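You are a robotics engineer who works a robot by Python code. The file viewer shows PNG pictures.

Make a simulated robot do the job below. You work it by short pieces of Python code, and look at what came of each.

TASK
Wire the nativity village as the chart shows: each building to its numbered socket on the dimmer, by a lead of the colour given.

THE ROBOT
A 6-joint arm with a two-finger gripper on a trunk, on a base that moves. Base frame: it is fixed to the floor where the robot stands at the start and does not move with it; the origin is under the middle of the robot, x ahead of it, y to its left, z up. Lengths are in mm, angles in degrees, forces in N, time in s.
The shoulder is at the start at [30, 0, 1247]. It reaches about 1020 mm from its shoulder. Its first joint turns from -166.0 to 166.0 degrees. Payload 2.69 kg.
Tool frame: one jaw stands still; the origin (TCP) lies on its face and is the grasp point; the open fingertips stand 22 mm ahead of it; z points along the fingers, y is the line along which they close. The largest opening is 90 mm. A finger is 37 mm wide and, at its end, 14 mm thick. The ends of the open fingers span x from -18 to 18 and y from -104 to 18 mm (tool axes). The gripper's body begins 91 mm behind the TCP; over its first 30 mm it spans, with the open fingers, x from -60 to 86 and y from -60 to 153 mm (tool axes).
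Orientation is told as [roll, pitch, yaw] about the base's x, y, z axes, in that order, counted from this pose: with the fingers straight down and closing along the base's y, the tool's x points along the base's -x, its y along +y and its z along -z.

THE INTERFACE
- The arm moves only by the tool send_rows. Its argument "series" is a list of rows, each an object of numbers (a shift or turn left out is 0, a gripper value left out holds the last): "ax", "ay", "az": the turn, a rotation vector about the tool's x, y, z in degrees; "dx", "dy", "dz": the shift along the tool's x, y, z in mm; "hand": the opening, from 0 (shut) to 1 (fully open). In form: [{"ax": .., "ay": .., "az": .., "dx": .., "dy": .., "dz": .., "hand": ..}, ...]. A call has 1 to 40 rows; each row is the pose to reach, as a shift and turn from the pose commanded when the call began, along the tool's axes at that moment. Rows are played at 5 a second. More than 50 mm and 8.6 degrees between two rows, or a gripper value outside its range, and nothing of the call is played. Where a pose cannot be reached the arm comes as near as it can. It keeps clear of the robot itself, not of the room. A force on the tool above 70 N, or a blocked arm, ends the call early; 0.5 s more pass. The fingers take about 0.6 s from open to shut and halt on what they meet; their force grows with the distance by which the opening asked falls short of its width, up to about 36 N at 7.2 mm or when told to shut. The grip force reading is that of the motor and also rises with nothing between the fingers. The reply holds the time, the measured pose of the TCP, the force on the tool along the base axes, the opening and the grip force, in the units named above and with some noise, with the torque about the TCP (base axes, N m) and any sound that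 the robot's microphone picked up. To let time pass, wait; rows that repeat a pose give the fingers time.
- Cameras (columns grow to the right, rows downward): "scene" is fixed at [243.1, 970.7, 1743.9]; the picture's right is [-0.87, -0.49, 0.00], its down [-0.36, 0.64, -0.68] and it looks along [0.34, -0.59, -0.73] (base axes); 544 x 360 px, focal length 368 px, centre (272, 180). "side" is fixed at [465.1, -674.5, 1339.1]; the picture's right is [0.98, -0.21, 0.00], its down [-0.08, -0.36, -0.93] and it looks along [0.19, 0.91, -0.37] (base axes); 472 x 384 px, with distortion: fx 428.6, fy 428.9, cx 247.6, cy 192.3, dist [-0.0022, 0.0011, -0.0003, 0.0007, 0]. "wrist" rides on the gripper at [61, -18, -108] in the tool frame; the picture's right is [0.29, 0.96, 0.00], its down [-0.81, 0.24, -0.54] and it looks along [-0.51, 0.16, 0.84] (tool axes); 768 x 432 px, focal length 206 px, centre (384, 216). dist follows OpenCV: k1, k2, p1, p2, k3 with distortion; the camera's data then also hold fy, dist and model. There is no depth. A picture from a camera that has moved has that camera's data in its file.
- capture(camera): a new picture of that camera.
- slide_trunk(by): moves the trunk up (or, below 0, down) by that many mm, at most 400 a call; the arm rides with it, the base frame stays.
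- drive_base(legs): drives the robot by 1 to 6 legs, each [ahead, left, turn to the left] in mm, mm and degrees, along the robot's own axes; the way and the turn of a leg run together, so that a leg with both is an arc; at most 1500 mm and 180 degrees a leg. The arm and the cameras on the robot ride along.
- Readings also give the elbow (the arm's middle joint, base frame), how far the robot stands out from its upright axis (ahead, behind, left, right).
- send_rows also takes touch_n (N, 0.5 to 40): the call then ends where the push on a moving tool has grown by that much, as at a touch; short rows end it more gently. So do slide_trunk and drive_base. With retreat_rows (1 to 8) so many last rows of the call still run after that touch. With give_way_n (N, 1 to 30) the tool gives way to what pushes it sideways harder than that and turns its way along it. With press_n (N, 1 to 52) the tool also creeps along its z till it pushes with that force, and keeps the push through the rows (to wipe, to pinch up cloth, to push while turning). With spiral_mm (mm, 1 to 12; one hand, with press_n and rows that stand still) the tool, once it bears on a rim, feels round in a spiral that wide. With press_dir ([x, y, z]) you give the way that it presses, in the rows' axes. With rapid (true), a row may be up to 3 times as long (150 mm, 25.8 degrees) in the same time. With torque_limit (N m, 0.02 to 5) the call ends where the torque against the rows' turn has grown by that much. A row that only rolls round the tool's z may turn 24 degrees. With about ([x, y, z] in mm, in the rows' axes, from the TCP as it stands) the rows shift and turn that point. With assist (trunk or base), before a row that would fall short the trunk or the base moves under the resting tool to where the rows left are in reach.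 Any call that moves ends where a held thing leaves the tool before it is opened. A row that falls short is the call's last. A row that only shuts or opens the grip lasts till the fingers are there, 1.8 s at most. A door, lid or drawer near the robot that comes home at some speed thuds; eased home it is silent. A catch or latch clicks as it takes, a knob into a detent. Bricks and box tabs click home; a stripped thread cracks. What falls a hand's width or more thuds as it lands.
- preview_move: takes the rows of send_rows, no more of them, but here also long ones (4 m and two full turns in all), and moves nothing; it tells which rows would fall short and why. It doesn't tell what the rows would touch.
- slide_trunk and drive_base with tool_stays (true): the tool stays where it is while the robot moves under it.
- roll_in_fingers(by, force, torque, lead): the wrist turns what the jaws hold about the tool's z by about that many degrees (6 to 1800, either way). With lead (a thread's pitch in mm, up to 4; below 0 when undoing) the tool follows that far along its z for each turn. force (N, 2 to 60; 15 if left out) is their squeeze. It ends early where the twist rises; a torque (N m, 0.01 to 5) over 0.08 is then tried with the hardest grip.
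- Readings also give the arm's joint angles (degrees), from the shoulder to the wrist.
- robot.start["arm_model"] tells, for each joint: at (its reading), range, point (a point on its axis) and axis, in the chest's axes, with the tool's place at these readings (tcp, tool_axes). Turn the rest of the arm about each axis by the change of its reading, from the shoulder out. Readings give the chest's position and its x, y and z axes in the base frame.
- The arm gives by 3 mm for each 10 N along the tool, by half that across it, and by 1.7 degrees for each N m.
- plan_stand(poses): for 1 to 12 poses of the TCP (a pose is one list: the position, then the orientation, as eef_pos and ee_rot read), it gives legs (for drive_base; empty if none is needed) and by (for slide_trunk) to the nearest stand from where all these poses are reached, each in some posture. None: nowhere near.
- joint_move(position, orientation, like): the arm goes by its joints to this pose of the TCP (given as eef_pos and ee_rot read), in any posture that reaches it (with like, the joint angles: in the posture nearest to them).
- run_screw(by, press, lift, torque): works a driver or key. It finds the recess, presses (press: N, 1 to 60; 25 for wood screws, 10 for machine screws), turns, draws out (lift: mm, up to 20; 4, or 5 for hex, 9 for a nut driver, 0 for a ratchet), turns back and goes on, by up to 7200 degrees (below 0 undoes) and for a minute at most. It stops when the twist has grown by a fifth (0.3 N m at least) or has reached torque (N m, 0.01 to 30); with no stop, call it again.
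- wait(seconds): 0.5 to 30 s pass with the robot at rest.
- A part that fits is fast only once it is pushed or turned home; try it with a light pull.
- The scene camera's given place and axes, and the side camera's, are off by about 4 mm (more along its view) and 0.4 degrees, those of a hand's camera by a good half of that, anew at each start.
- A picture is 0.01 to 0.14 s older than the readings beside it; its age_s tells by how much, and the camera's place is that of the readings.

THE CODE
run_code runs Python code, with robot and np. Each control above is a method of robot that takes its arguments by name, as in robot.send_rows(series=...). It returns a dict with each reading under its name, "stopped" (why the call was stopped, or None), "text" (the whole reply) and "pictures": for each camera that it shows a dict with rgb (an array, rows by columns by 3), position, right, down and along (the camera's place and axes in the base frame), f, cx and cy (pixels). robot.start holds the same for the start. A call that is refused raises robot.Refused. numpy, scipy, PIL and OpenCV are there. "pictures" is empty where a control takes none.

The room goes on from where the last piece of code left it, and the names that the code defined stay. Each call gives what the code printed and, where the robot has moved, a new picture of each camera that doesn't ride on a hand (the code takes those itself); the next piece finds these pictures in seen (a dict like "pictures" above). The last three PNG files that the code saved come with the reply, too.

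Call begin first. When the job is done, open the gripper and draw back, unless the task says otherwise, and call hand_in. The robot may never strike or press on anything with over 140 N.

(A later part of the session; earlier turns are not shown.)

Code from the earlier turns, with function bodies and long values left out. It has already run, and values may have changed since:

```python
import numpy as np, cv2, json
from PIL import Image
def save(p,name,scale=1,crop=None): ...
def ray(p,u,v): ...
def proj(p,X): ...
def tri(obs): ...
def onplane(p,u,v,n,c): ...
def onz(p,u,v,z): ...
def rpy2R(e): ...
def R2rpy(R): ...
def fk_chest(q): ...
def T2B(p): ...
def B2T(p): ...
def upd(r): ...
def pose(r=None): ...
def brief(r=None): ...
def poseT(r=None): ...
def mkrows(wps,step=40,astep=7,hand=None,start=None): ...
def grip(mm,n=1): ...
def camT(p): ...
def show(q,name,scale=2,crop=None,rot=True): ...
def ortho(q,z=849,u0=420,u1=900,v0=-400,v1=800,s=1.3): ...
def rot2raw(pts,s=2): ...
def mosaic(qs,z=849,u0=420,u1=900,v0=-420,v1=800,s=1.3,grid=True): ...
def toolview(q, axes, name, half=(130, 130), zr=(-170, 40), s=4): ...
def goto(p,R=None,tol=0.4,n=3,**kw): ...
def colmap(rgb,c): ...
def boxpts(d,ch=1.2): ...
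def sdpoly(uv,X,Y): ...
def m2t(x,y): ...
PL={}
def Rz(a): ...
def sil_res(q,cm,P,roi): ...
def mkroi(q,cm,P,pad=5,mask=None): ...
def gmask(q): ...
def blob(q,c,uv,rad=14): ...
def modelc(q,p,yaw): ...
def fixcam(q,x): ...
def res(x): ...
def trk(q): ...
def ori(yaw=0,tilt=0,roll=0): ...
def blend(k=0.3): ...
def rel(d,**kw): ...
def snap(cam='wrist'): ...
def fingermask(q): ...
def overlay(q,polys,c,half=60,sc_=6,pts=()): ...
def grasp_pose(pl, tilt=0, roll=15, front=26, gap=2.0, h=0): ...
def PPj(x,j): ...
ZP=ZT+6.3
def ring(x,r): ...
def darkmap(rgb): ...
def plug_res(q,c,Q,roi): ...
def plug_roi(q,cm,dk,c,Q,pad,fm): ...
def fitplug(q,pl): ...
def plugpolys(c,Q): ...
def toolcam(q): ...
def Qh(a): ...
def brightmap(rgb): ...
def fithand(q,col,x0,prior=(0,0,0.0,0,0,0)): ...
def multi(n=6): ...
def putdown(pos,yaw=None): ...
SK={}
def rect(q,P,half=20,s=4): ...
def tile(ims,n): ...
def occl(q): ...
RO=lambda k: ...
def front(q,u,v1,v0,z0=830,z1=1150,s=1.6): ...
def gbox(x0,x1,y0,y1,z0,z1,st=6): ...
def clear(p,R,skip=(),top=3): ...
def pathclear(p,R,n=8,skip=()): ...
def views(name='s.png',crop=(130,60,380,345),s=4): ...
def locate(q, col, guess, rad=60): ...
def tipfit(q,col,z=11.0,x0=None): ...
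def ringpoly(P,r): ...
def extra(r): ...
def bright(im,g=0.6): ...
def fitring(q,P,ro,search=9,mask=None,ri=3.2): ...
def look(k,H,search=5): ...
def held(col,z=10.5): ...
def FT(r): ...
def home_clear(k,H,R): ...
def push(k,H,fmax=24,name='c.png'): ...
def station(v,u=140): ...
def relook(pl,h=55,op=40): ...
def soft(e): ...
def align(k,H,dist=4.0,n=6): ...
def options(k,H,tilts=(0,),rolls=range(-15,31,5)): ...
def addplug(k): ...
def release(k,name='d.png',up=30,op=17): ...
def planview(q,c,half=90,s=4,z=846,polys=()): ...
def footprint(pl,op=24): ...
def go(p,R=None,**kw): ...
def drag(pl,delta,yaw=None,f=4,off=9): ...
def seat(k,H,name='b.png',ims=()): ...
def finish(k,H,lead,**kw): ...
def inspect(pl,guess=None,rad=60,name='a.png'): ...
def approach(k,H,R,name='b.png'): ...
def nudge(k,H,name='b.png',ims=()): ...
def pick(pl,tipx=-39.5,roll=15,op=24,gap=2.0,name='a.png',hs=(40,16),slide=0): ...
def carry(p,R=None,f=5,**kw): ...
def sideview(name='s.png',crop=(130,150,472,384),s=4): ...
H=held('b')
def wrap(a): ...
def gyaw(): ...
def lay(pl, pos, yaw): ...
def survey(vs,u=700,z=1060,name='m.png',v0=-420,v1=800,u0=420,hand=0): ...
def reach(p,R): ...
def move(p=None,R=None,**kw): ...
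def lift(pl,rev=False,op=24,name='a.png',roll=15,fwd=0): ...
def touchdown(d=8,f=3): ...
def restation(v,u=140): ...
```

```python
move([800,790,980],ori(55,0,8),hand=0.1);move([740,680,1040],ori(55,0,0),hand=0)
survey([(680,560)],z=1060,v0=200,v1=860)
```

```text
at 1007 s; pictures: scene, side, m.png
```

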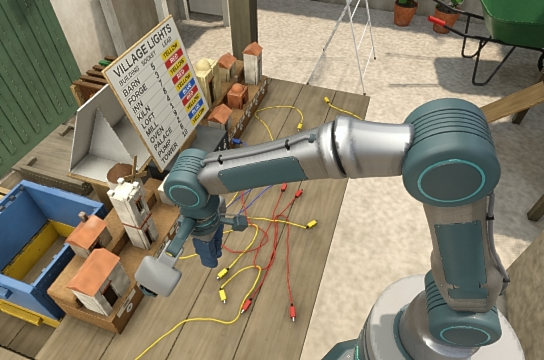

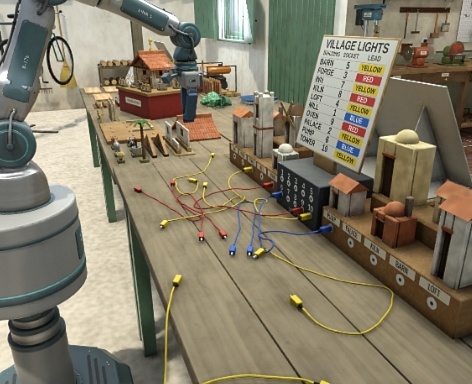

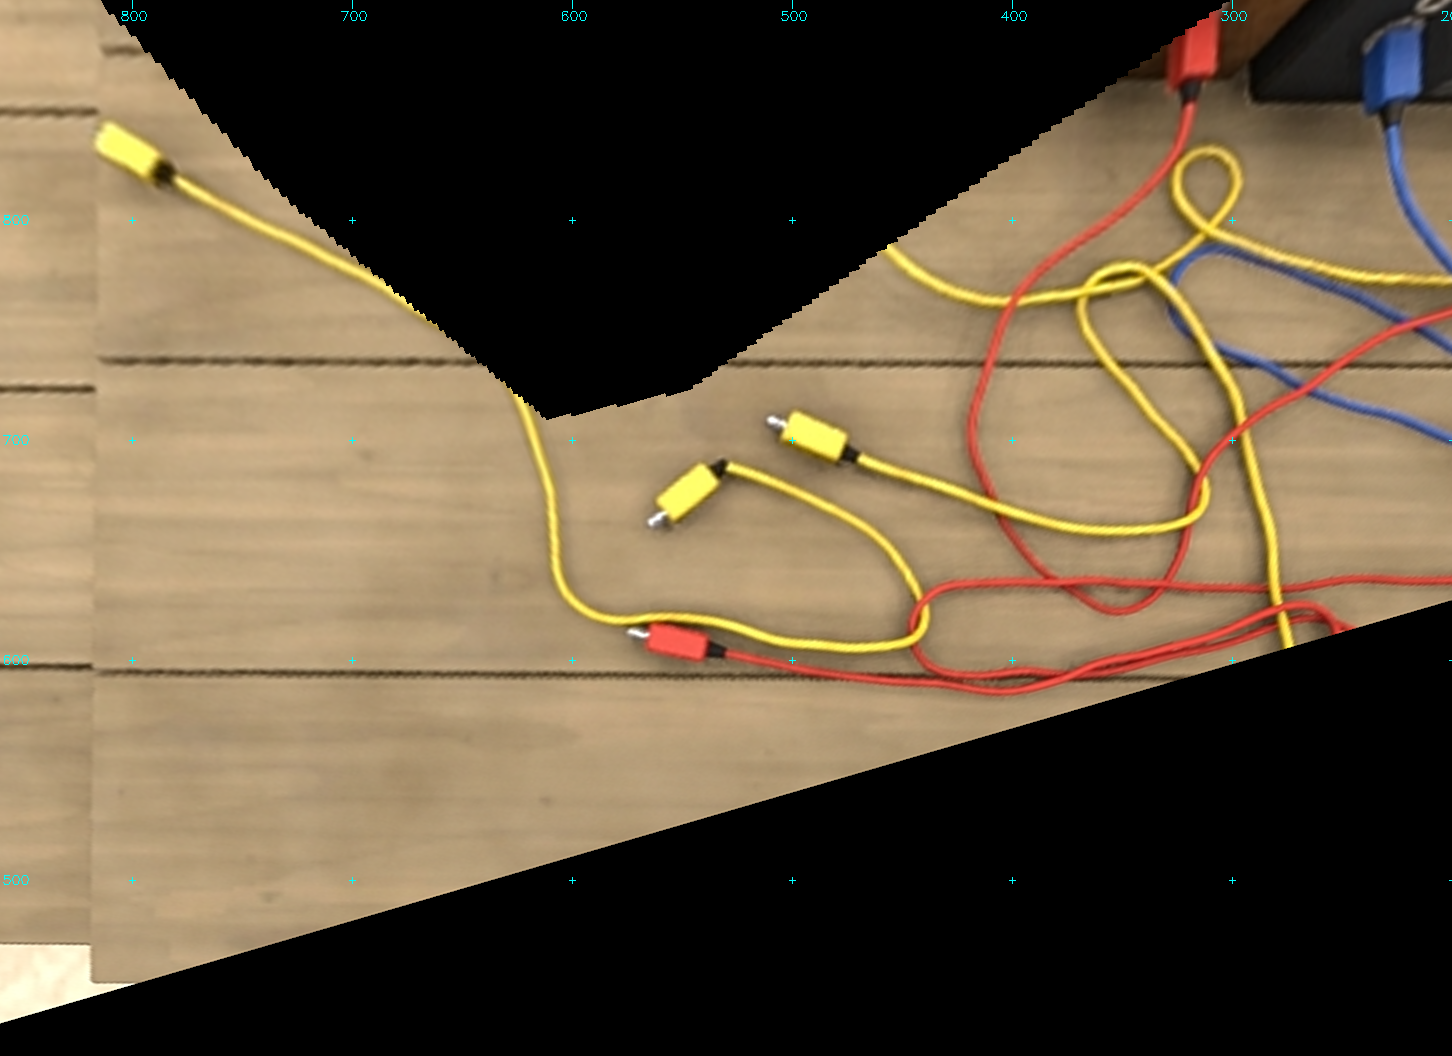

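```python
station(310,60)
pl=PL['R3a'];inspect(pl,[608,552],25)
drag(pl,[-60,-5])
inspect(pl,[560,548],35,name='b.png')
```

```text
base [ 63.7 317.9   0. ] 11.8 None
t 1009.3 T [ 598.6  381.6 1060.8] rpyT [0.2 0.1 0. ] F [0.3 0.  0.2] open 0.0 27.3 q [-6.7 16.4  0.  98.8  0.2 64.7  7.1] stop None
seen [(array([607.8, 551.3, 848.6]), 77, np.float64(0.19))]
clear [(163.8, 'mov', 'plugTOWER'), (169.9, 'motor', 'plugTOWER')]
touch z 875.3
t 1020.5 T [548.6 546.4 875.6] rpyT [  0.2   0.  -13.1] F [ 2.5 -0.6  5.1] open 7.5 0.1 q [-26.   30.3   0.  110.1   0.2  39.4  39.6] stop None
seen [(array([560. , 549.3, 848.6]), 90, np.float64(0.15))]
clear [(206.1, 'mov', 'plugTOWER'), (211.9, 'motor', 'plugTOWER')]
at 1023 s; pictures: scene, side, a.png, b.png
```

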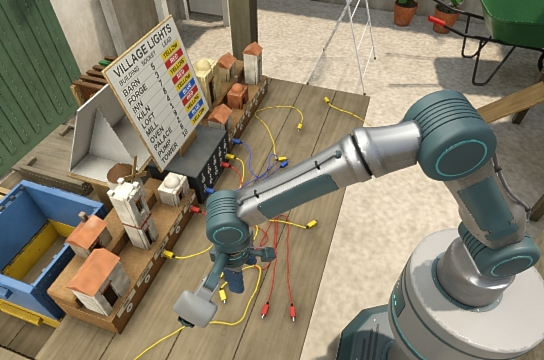

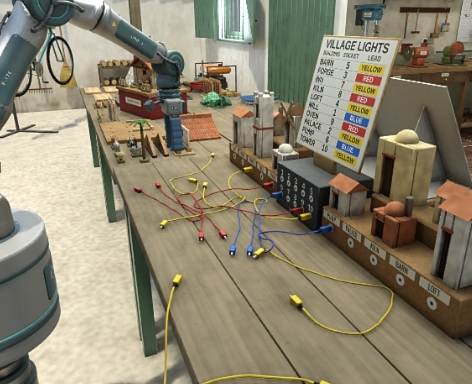

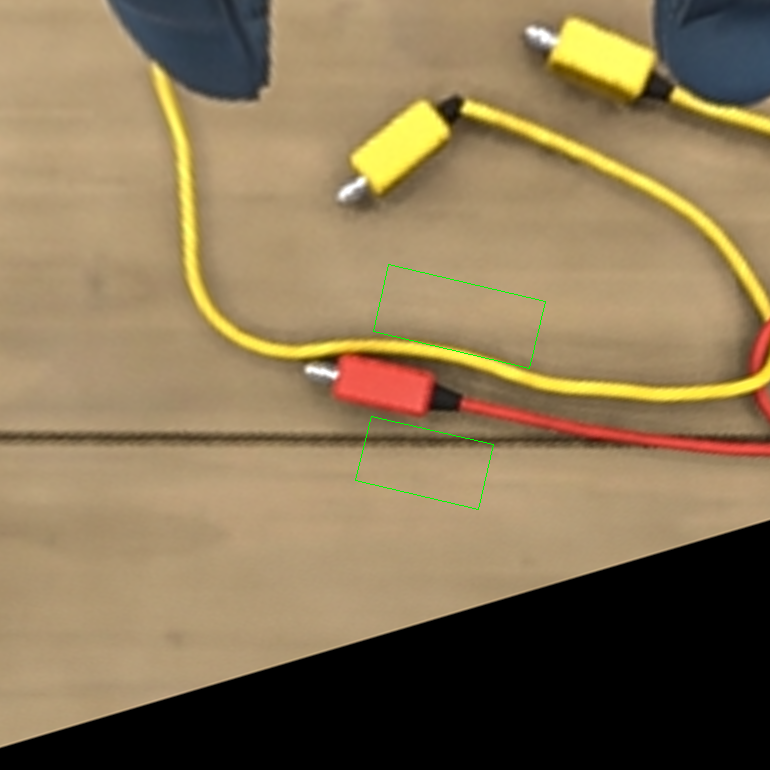

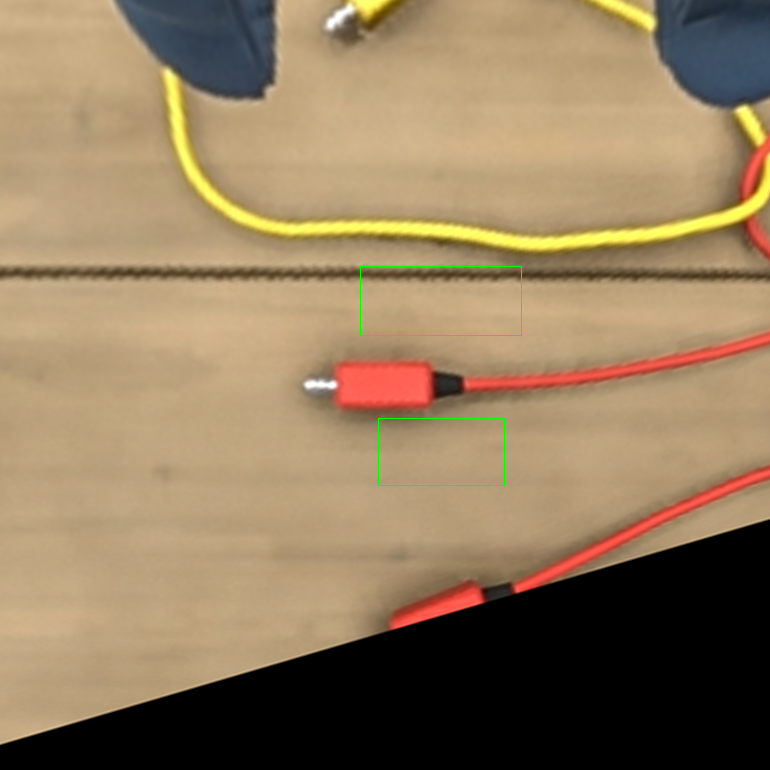

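```python
lift(pl,op=22)
carry([580,500,990],ori(60,0,15));carry([620,370,1090],ori(10,0,15));carry([610,220,1110],ori(-45,0,15));views('s.png',(190,130,380,340),5)
carry([565,80,1040],ori(-90,0,15));views('s2.png',(190,130,380,340),5);sideview('s3.png');brief()
```

```text
fit [561.8 546.9 848.6] 89.5 0.146 d [ 1.8 -2.4  0. ]
fit [562.3 547.5 848.6] 89.1 0.154 d [0.5 0.6 0. ]
touchdown 861.4 0.7
 more 861.4 1.8
 more 861.4 3.7
z 863.1 861.4 opening 11.6 36.3
t 1066.4 T [ 562.2   78.7 1038.2] rpyT [ 15.    0.1 -90.3] F [-0.3  0.2  0.3] open 11.6 35.4 q [ 30.9  13.1   0.  108.6  10.5  45.4  53.4] stop None
at 1066 s; pictures: scene, side, s.png, s2.png, s3.png
```

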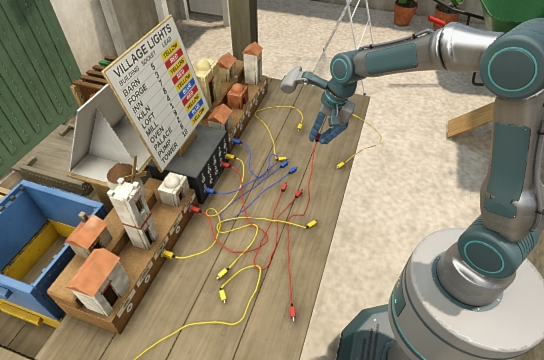

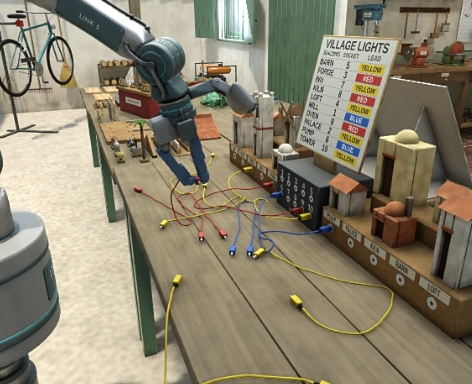

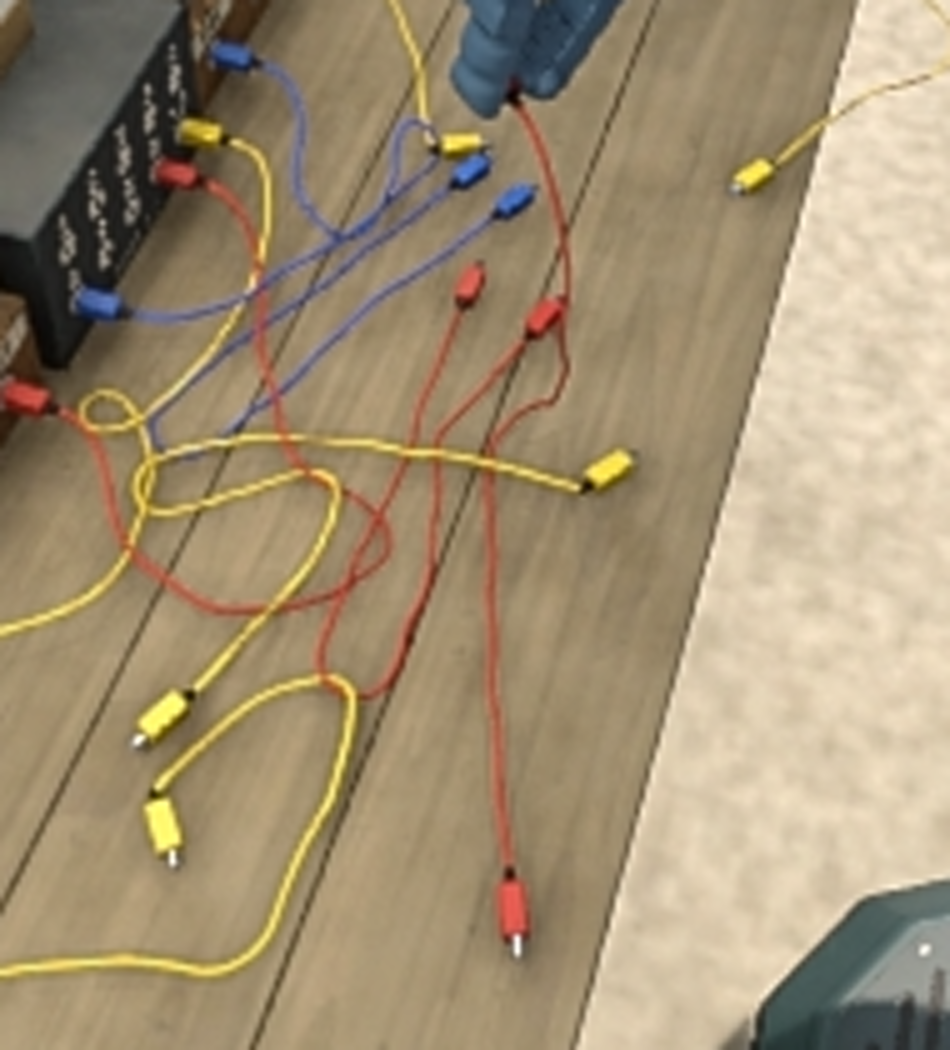

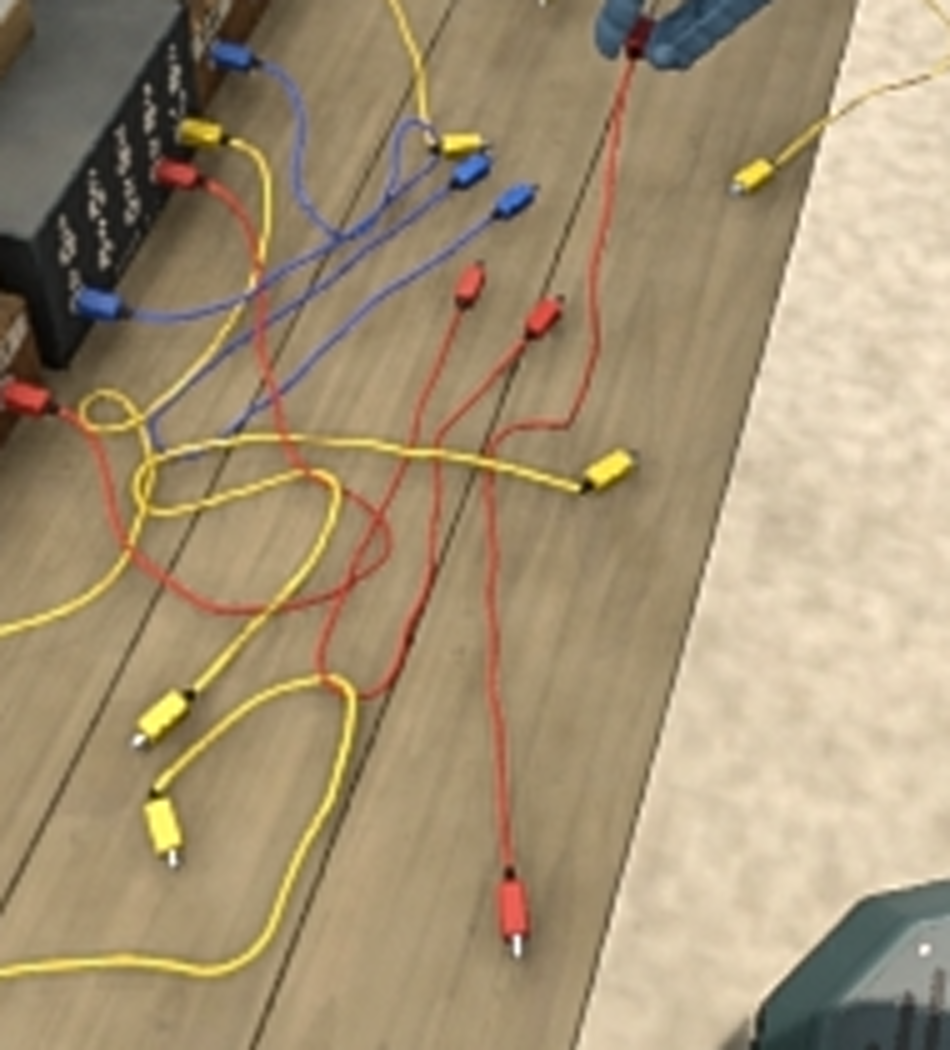

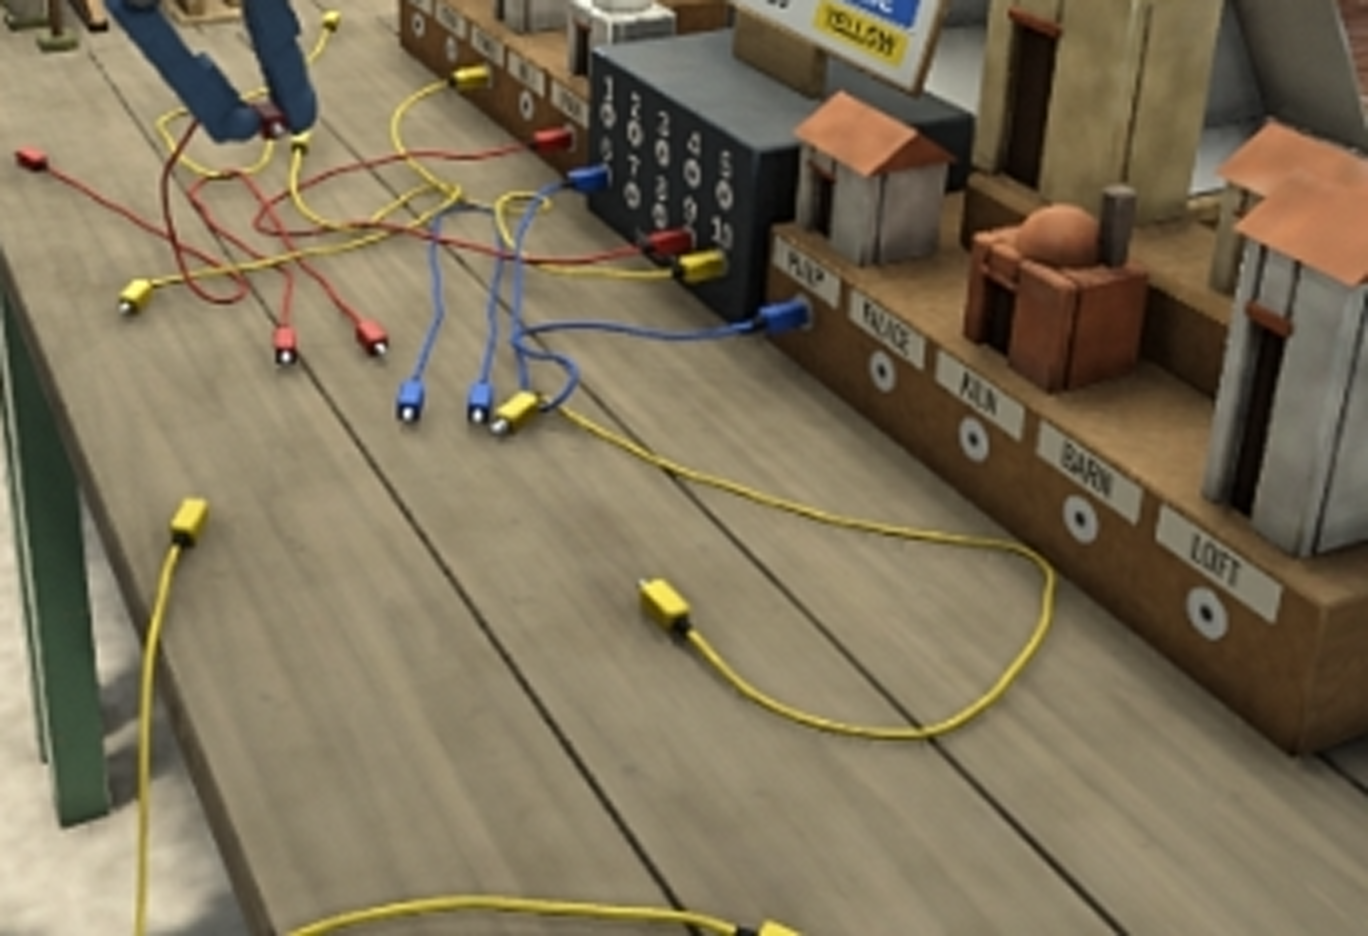

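```python
carry([558,-10,975]);carry([558,-75,895])
lay(pl,[555,-78],-90)
rel([0,20,60])
survey([(610,100),(610,330)],z=1060,v0=-150,v1=620)
```

```text
laid at z 861.3
at 1089 s; pictures: scene, side, m.png
```

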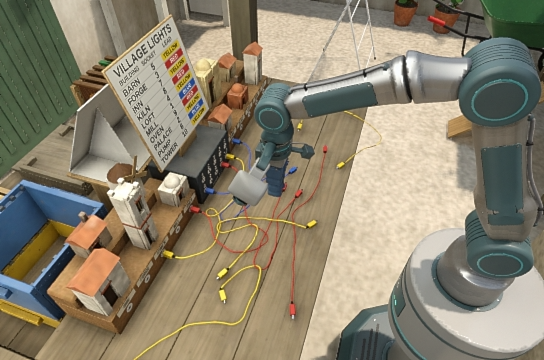

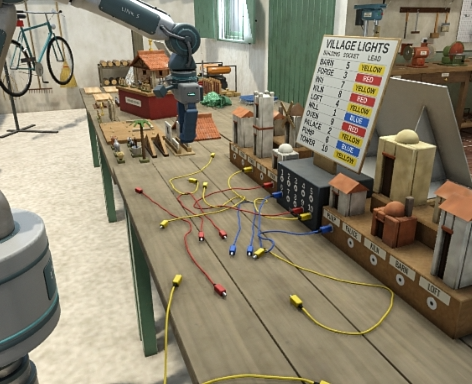

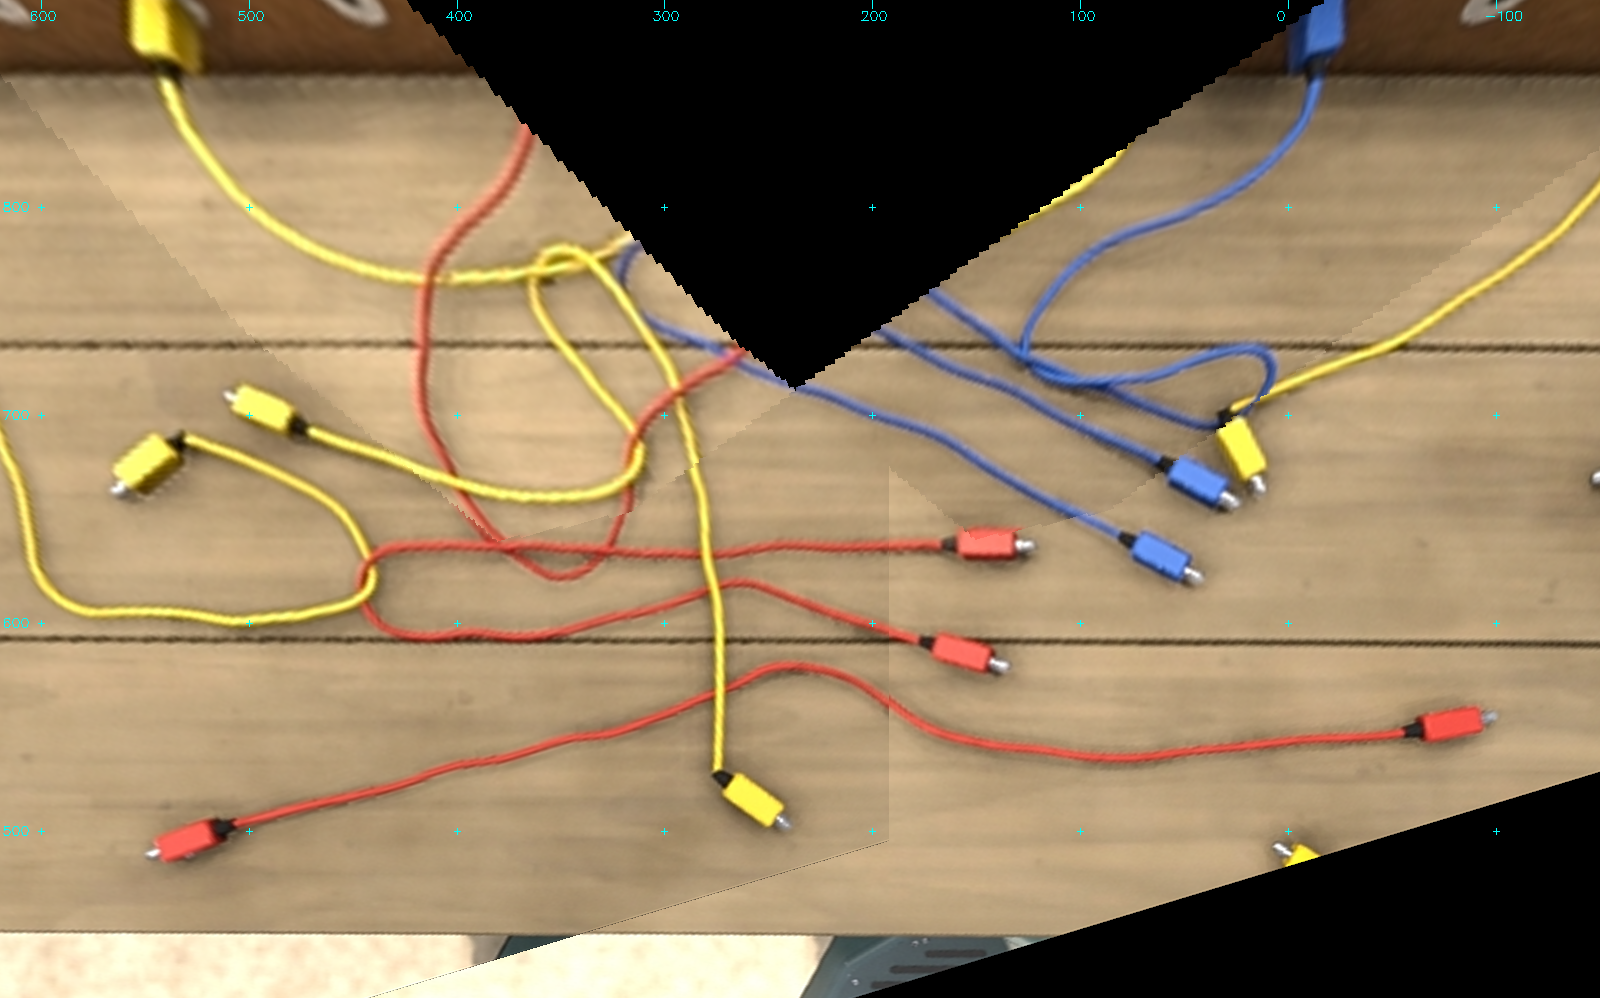

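```python
PL['R3a'].update(p=np.array([552,-78,ZP]),yaw=-85);PL['R3b'].update(p=np.array([495,530,ZP]),yaw=108)
pl=PL['Y3a'];inspect(pl,[514,257],25,name='b.png')
p,R=grasp_pose(pl,0,15,29);go(p+[0,0,90],R,hand=24/90);brief()
pick(pl,tipx=-39.5)
H=held('y');options('7',H,(0,),range(-10,26,5))
```

```text
seen [(array([515.3, 258.3, 848.6]), -127, np.float64(0.21))]
clear [(228.9, 'big', 'plug9'), (230.6, 'big', 'dimmer')]
t 1094.4 T [528.7 268.  951.9] rpyT [  15.1   -0.2 -127.4] F [-0.4  0.4  0.7] open 24.0 0.0 q [  2.2  10.2   0.  128.8 -18.1  29.9 140.6] stop None
fit [517.6 260.9 848.6] -126.8 0.171 d [2.3 2.6 0. ]
fit [517.4 260.4 848.6] -128.0 0.2 d [-0.2 -0.5  0. ]
touchdown 864.7 2.6
 more 864.5 2.6
 more 864.3 6.5
Traceback (most recent call last):
  File "code102", line 4, in <module>
    pick(pl,tipx=-39.5)
    ~~~~^^^^^^^^^^^^^^^
  File "code69", line 25, in pick
    if z2>863.3: Image.fromarray(overlay(q,[],c,80,5)).save(name);raise RuntimeError('second touch too high %s'%z2)
                                                                  ^^^^^^^^^^^^^^^^^^^^^^^^^^^^^^^^^^^^^^^^^^^^^^^^^
RuntimeError: second touch too high 864.3
at 1103 s; pictures: scene, side, b.png, a.png
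```

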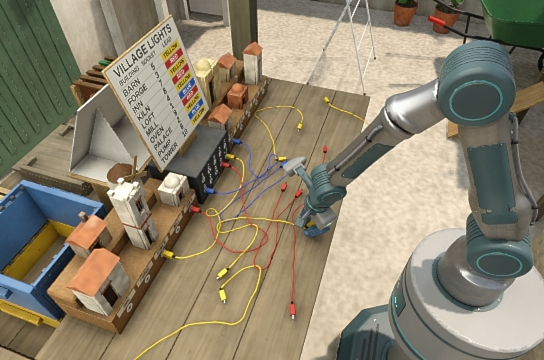

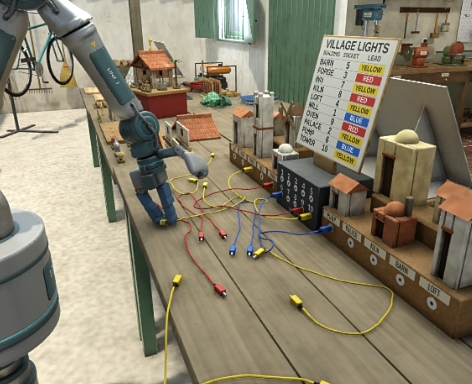

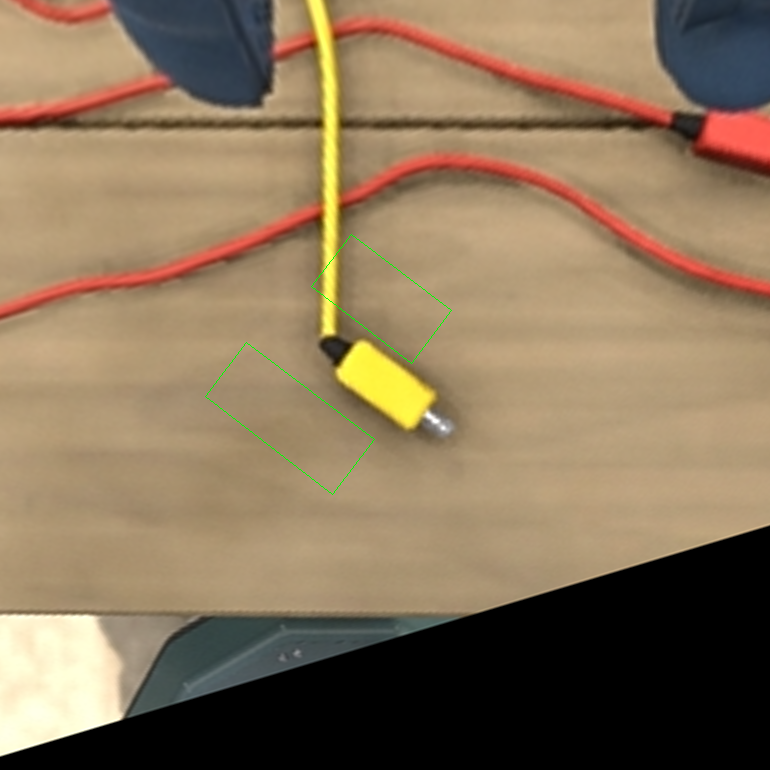

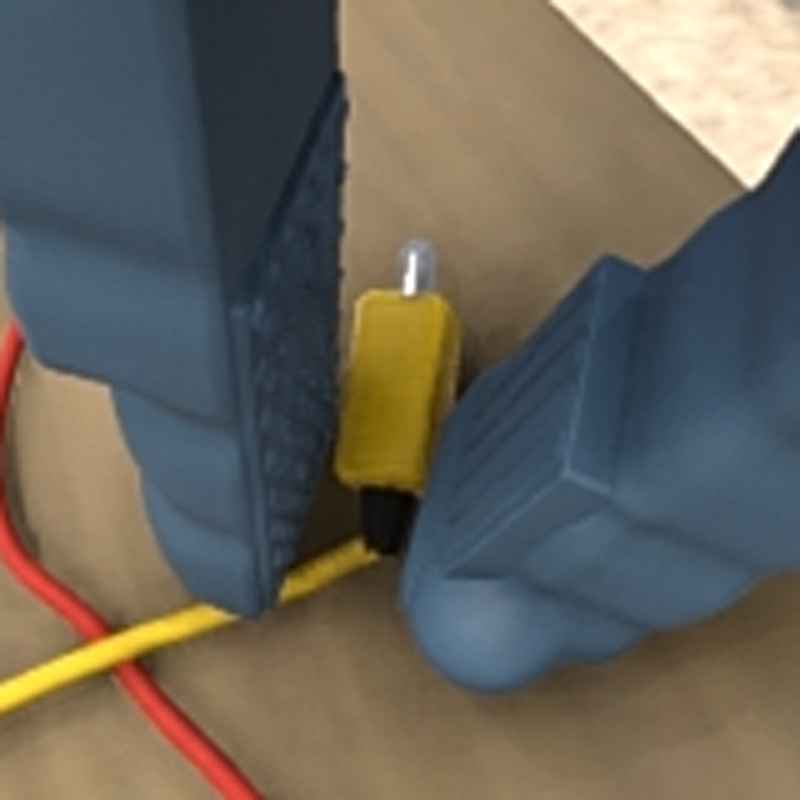

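```python
grip(24);rel([0,0,40],step=10,k=0)
restation(310,30)
relook(pl)
pick(pl,tipx=-39.5,slide=29)
H=held('y');options('7',H,(0,),range(-10,26,5))
```

```text
base [ 26.3 304.3   0. ] 11.7 None
t 1106.9 T [532.6 271.4 902.8] rpyT [  14.8   -0.3 -127.9] F [0.1 0.9 0.2] open 24.0 0.1 q [  0.6  19.8   0.  124.8 -22.1  25.3 147.1] stop None
seen [(array([518. , 260.7, 848.6]), -128, np.float64(0.16))]
fit [517.2 260.2 848.6] -128.2 0.177 d [-0.8 -0.5  0. ]
fit [517.3 260.  848.6] -128.7 0.194 d [ 0.1 -0.2  0. ]
down False 862.4
slid False
touchdown 861.9 0.6
 more 861.9 0.2
 more 861.9 4.1
z 864.4 861.9 trim 7.6 opening 12.2 12.2 36.3
in hand [ -8.7  -7.6  10.5  -1.3  -0.8 -16.7] 0.168 tip [-31.7  -8.1  10.2] opening 12.2
7 tilt 0 -10:-0 big/OVENd | -5:-0 big/OVENd | 0:4 big/OVENd | 5:5 fix/plug6 | 10:5 fix/plug6 | 15:6 fix/plug6 | 20:5 block/dimmer | 25:1 block/dimmer
at 1127 s; pictures: scene, side, a.png
```

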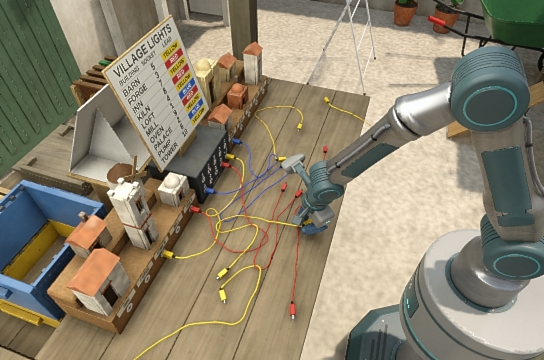

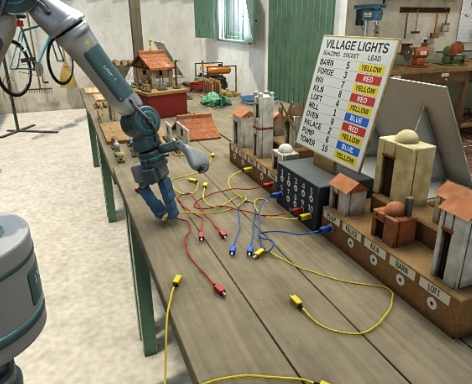

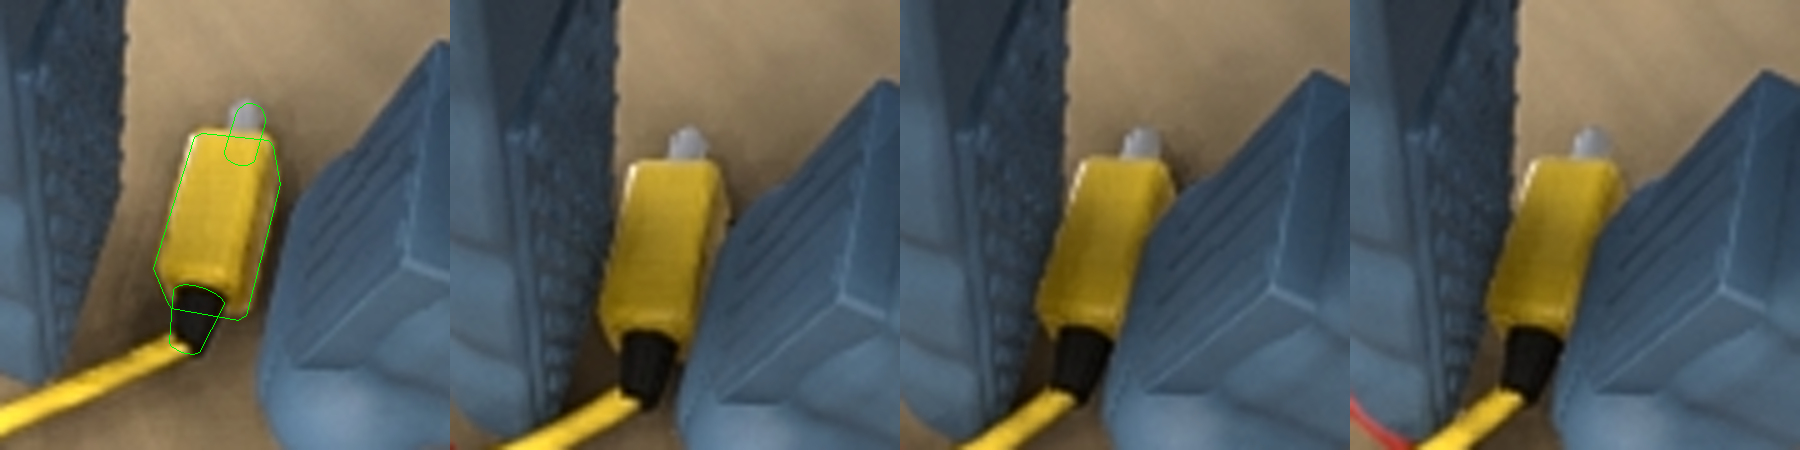

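```python
pl['off']=0
lay(pl,[522,238],-148)
pl['p']=pl['p']+Rz(-148)[:,0]*9
relook(pl);q=snap();Image.fromarray(planview(q,pl['p'],70,5,polys=footprint(pl))).save('b.png')
```

```text
laid at z 861.8
seen [(array([513.7, 233.3, 848.6]), -151, np.float64(0.16))]
at 1135 s; pictures: scene, side, b.png
```

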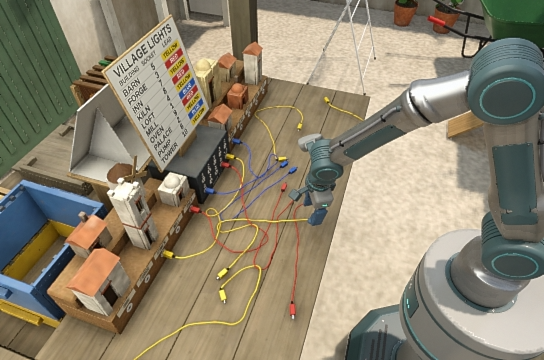

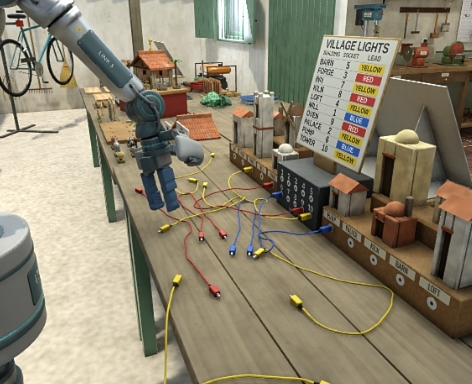

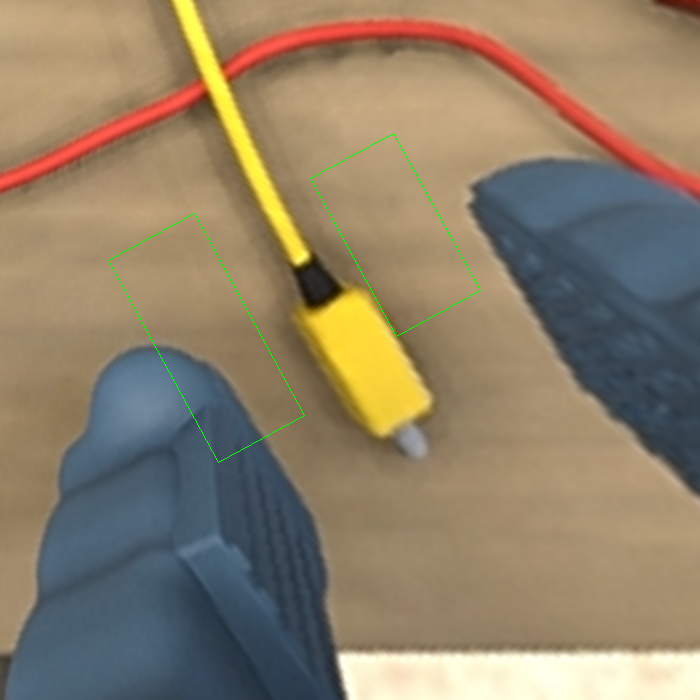

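```python
brief()
restation(390,40)
relook(pl)
pick(pl,tipx=-39.5)
H=held('y');options('7',H,(0,),range(-10,26,5))
```

```text
t 1135.3 T [529.9 236.3 916.9] rpyT [  14.8    0.1 -147.6] F [0.5 0.2 0.4] open 39.6 0.1 q [  3.4  19.6   0.  121.9 -23.5  31.8 164.3] stop None
base [ 39.2 391.4   0. ] 11.6 None
t 1137.7 T [530.8 233.3 916. ] rpyT [  14.8    0.1 -147.7] F [ 0.1 -0.1 -0.7] open 39.6 0.1 q [ 14.7  19.6   0.  121.9 -21.3  29.  151.5] stop None
seen [(array([513.8, 233.2, 848.6]), -151, np.float64(0.17))]
fit [514.5 233.6 848.6] -150.8 0.175 d [0.7 0.4 0. ]
fit [513.6 233.3 848.6] -151.3 0.198 d [-0.8 -0.2  0. ]
touchdown 861.8 1.1
 more 861.8 3.5
z 864.6 861.8 trim -0.9 opening 12.2 12.2 35.7
in hand [-17.6  -7.8  10.5  -3.3  -0.2 -13.4] 0.17 tip [-40.5  -9.1  10.4] opening 12.2
7 tilt 0 -10:3 fix/plug6 | -5:4 fix/plug6 | 0:5 fix/plug6 | 5:4 fix/plug6 | 10:4 fix/plug6 | 15:5 fix/plug6 | 20:5 fix/plug6 | 25:1 block/dimmer
at 1152 s; pictures: scene, side, a.png
```

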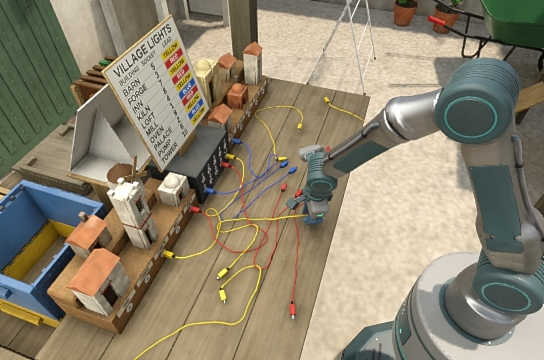

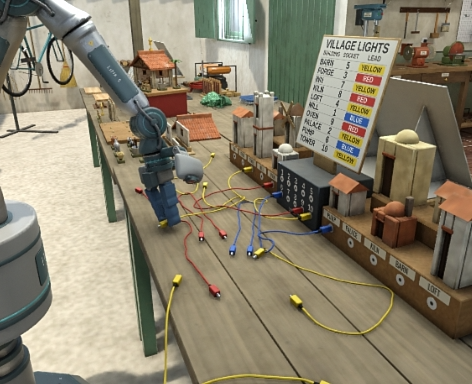

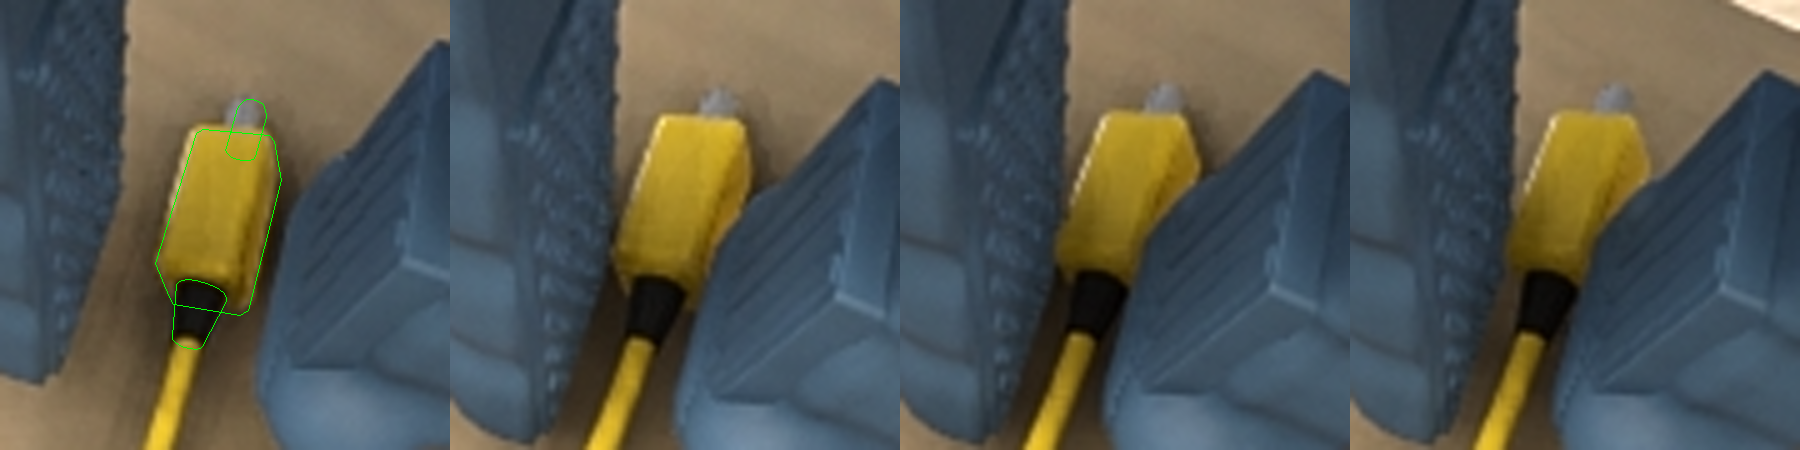

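```python
carry([560,215,950],ori(-130,0,15));carry([640,170,980],ori(-70,0,12))
restation(330,140)
carry([720,190,970],ori(0,0,8));H=held('y')
R=ori(2,0,8);print(home_clear('7',H,R))
carry(SK['7']+[-60,0,25]-R@H['tip'],R)
approach('7',H,R);views('s.png',(170,110,360,330),5)
```

```text
base [146.4 331.3   0. ] 11.8 None
t 1163.0 T [642.9 170.2 982.3] rpyT [ 12.3  -0.1 -70.3] F [ 0.3 -0.6 -1.2] open 12.2 36.0 q [ 23.6  15.    0.  115.6  12.8  40.8  38.2] stop None
in hand [-18.9  -7.8  10.5  -3.1  -3.6 -13.2] 0.147 tip [-41.8  -9.    9.1] opening 12.2
[(9.2, 'motor', 'dimmer'), (11.0, 'block', 'dimmer')]
clear at home [(9.2, 'motor', 'dimmer'), (11.0, 'block', 'dimmer')]
ring (array([856.3, 219.2, 879. ]), np.float64(0.9526961527315909), np.float64(1.0)) d [13.5 -0.2  0.2]
 align [ 5.6 -0.4  0.6] 0.95
at touch [-1.7 -0.1  1.4] -0.7 0.92 [-0.3 -0.4  1.2] 12.2
at 1175 s; pictures: scene, side, b.png, s.png
```

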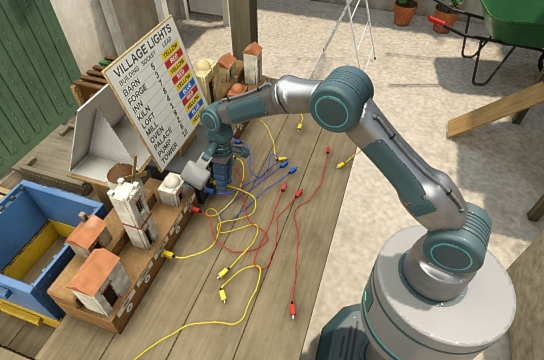

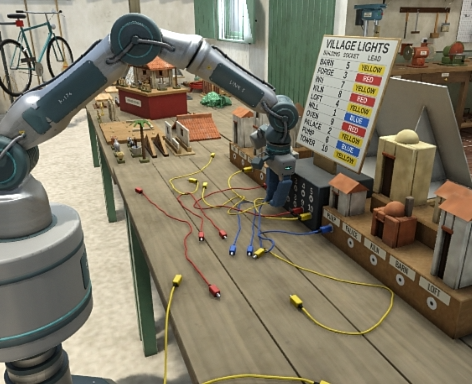

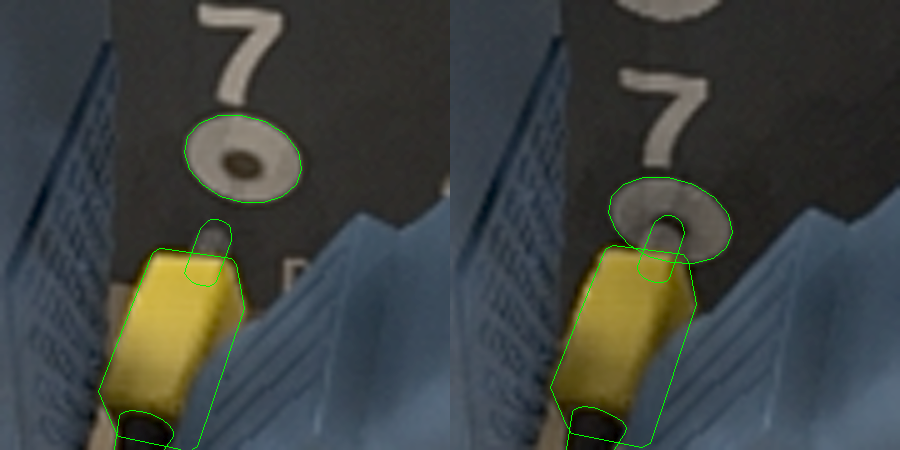

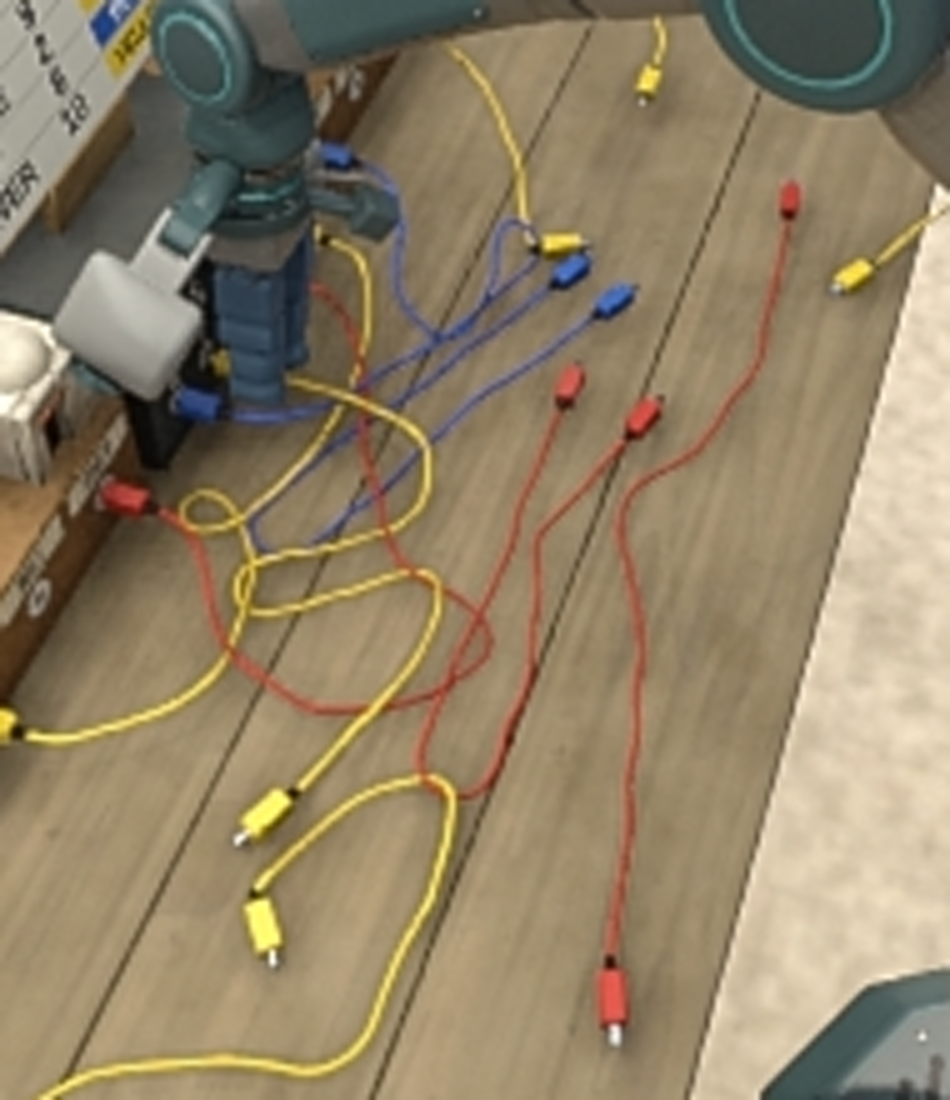

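```python
finish('7',H,'Y3a')
```

```text
push 2.7:3/-1/2 3.9:4/-2/2 4.1:6/-2/2 4.5:6/-1/2 4.9:9/-0/1 5.5:10/-1/2 7.4:9/-2/1 8.3:10/-1/1 ['heard: snap'] 9.4:10/-1/0 9.5:14/-1/1 10.2:17/-1/3 op 11.5 snapped True
pull [ 3.4 -1.2  0.4] depth 10.1 []
7 done
at 1188 s; pictures: scene, side, c.png, d.png
```

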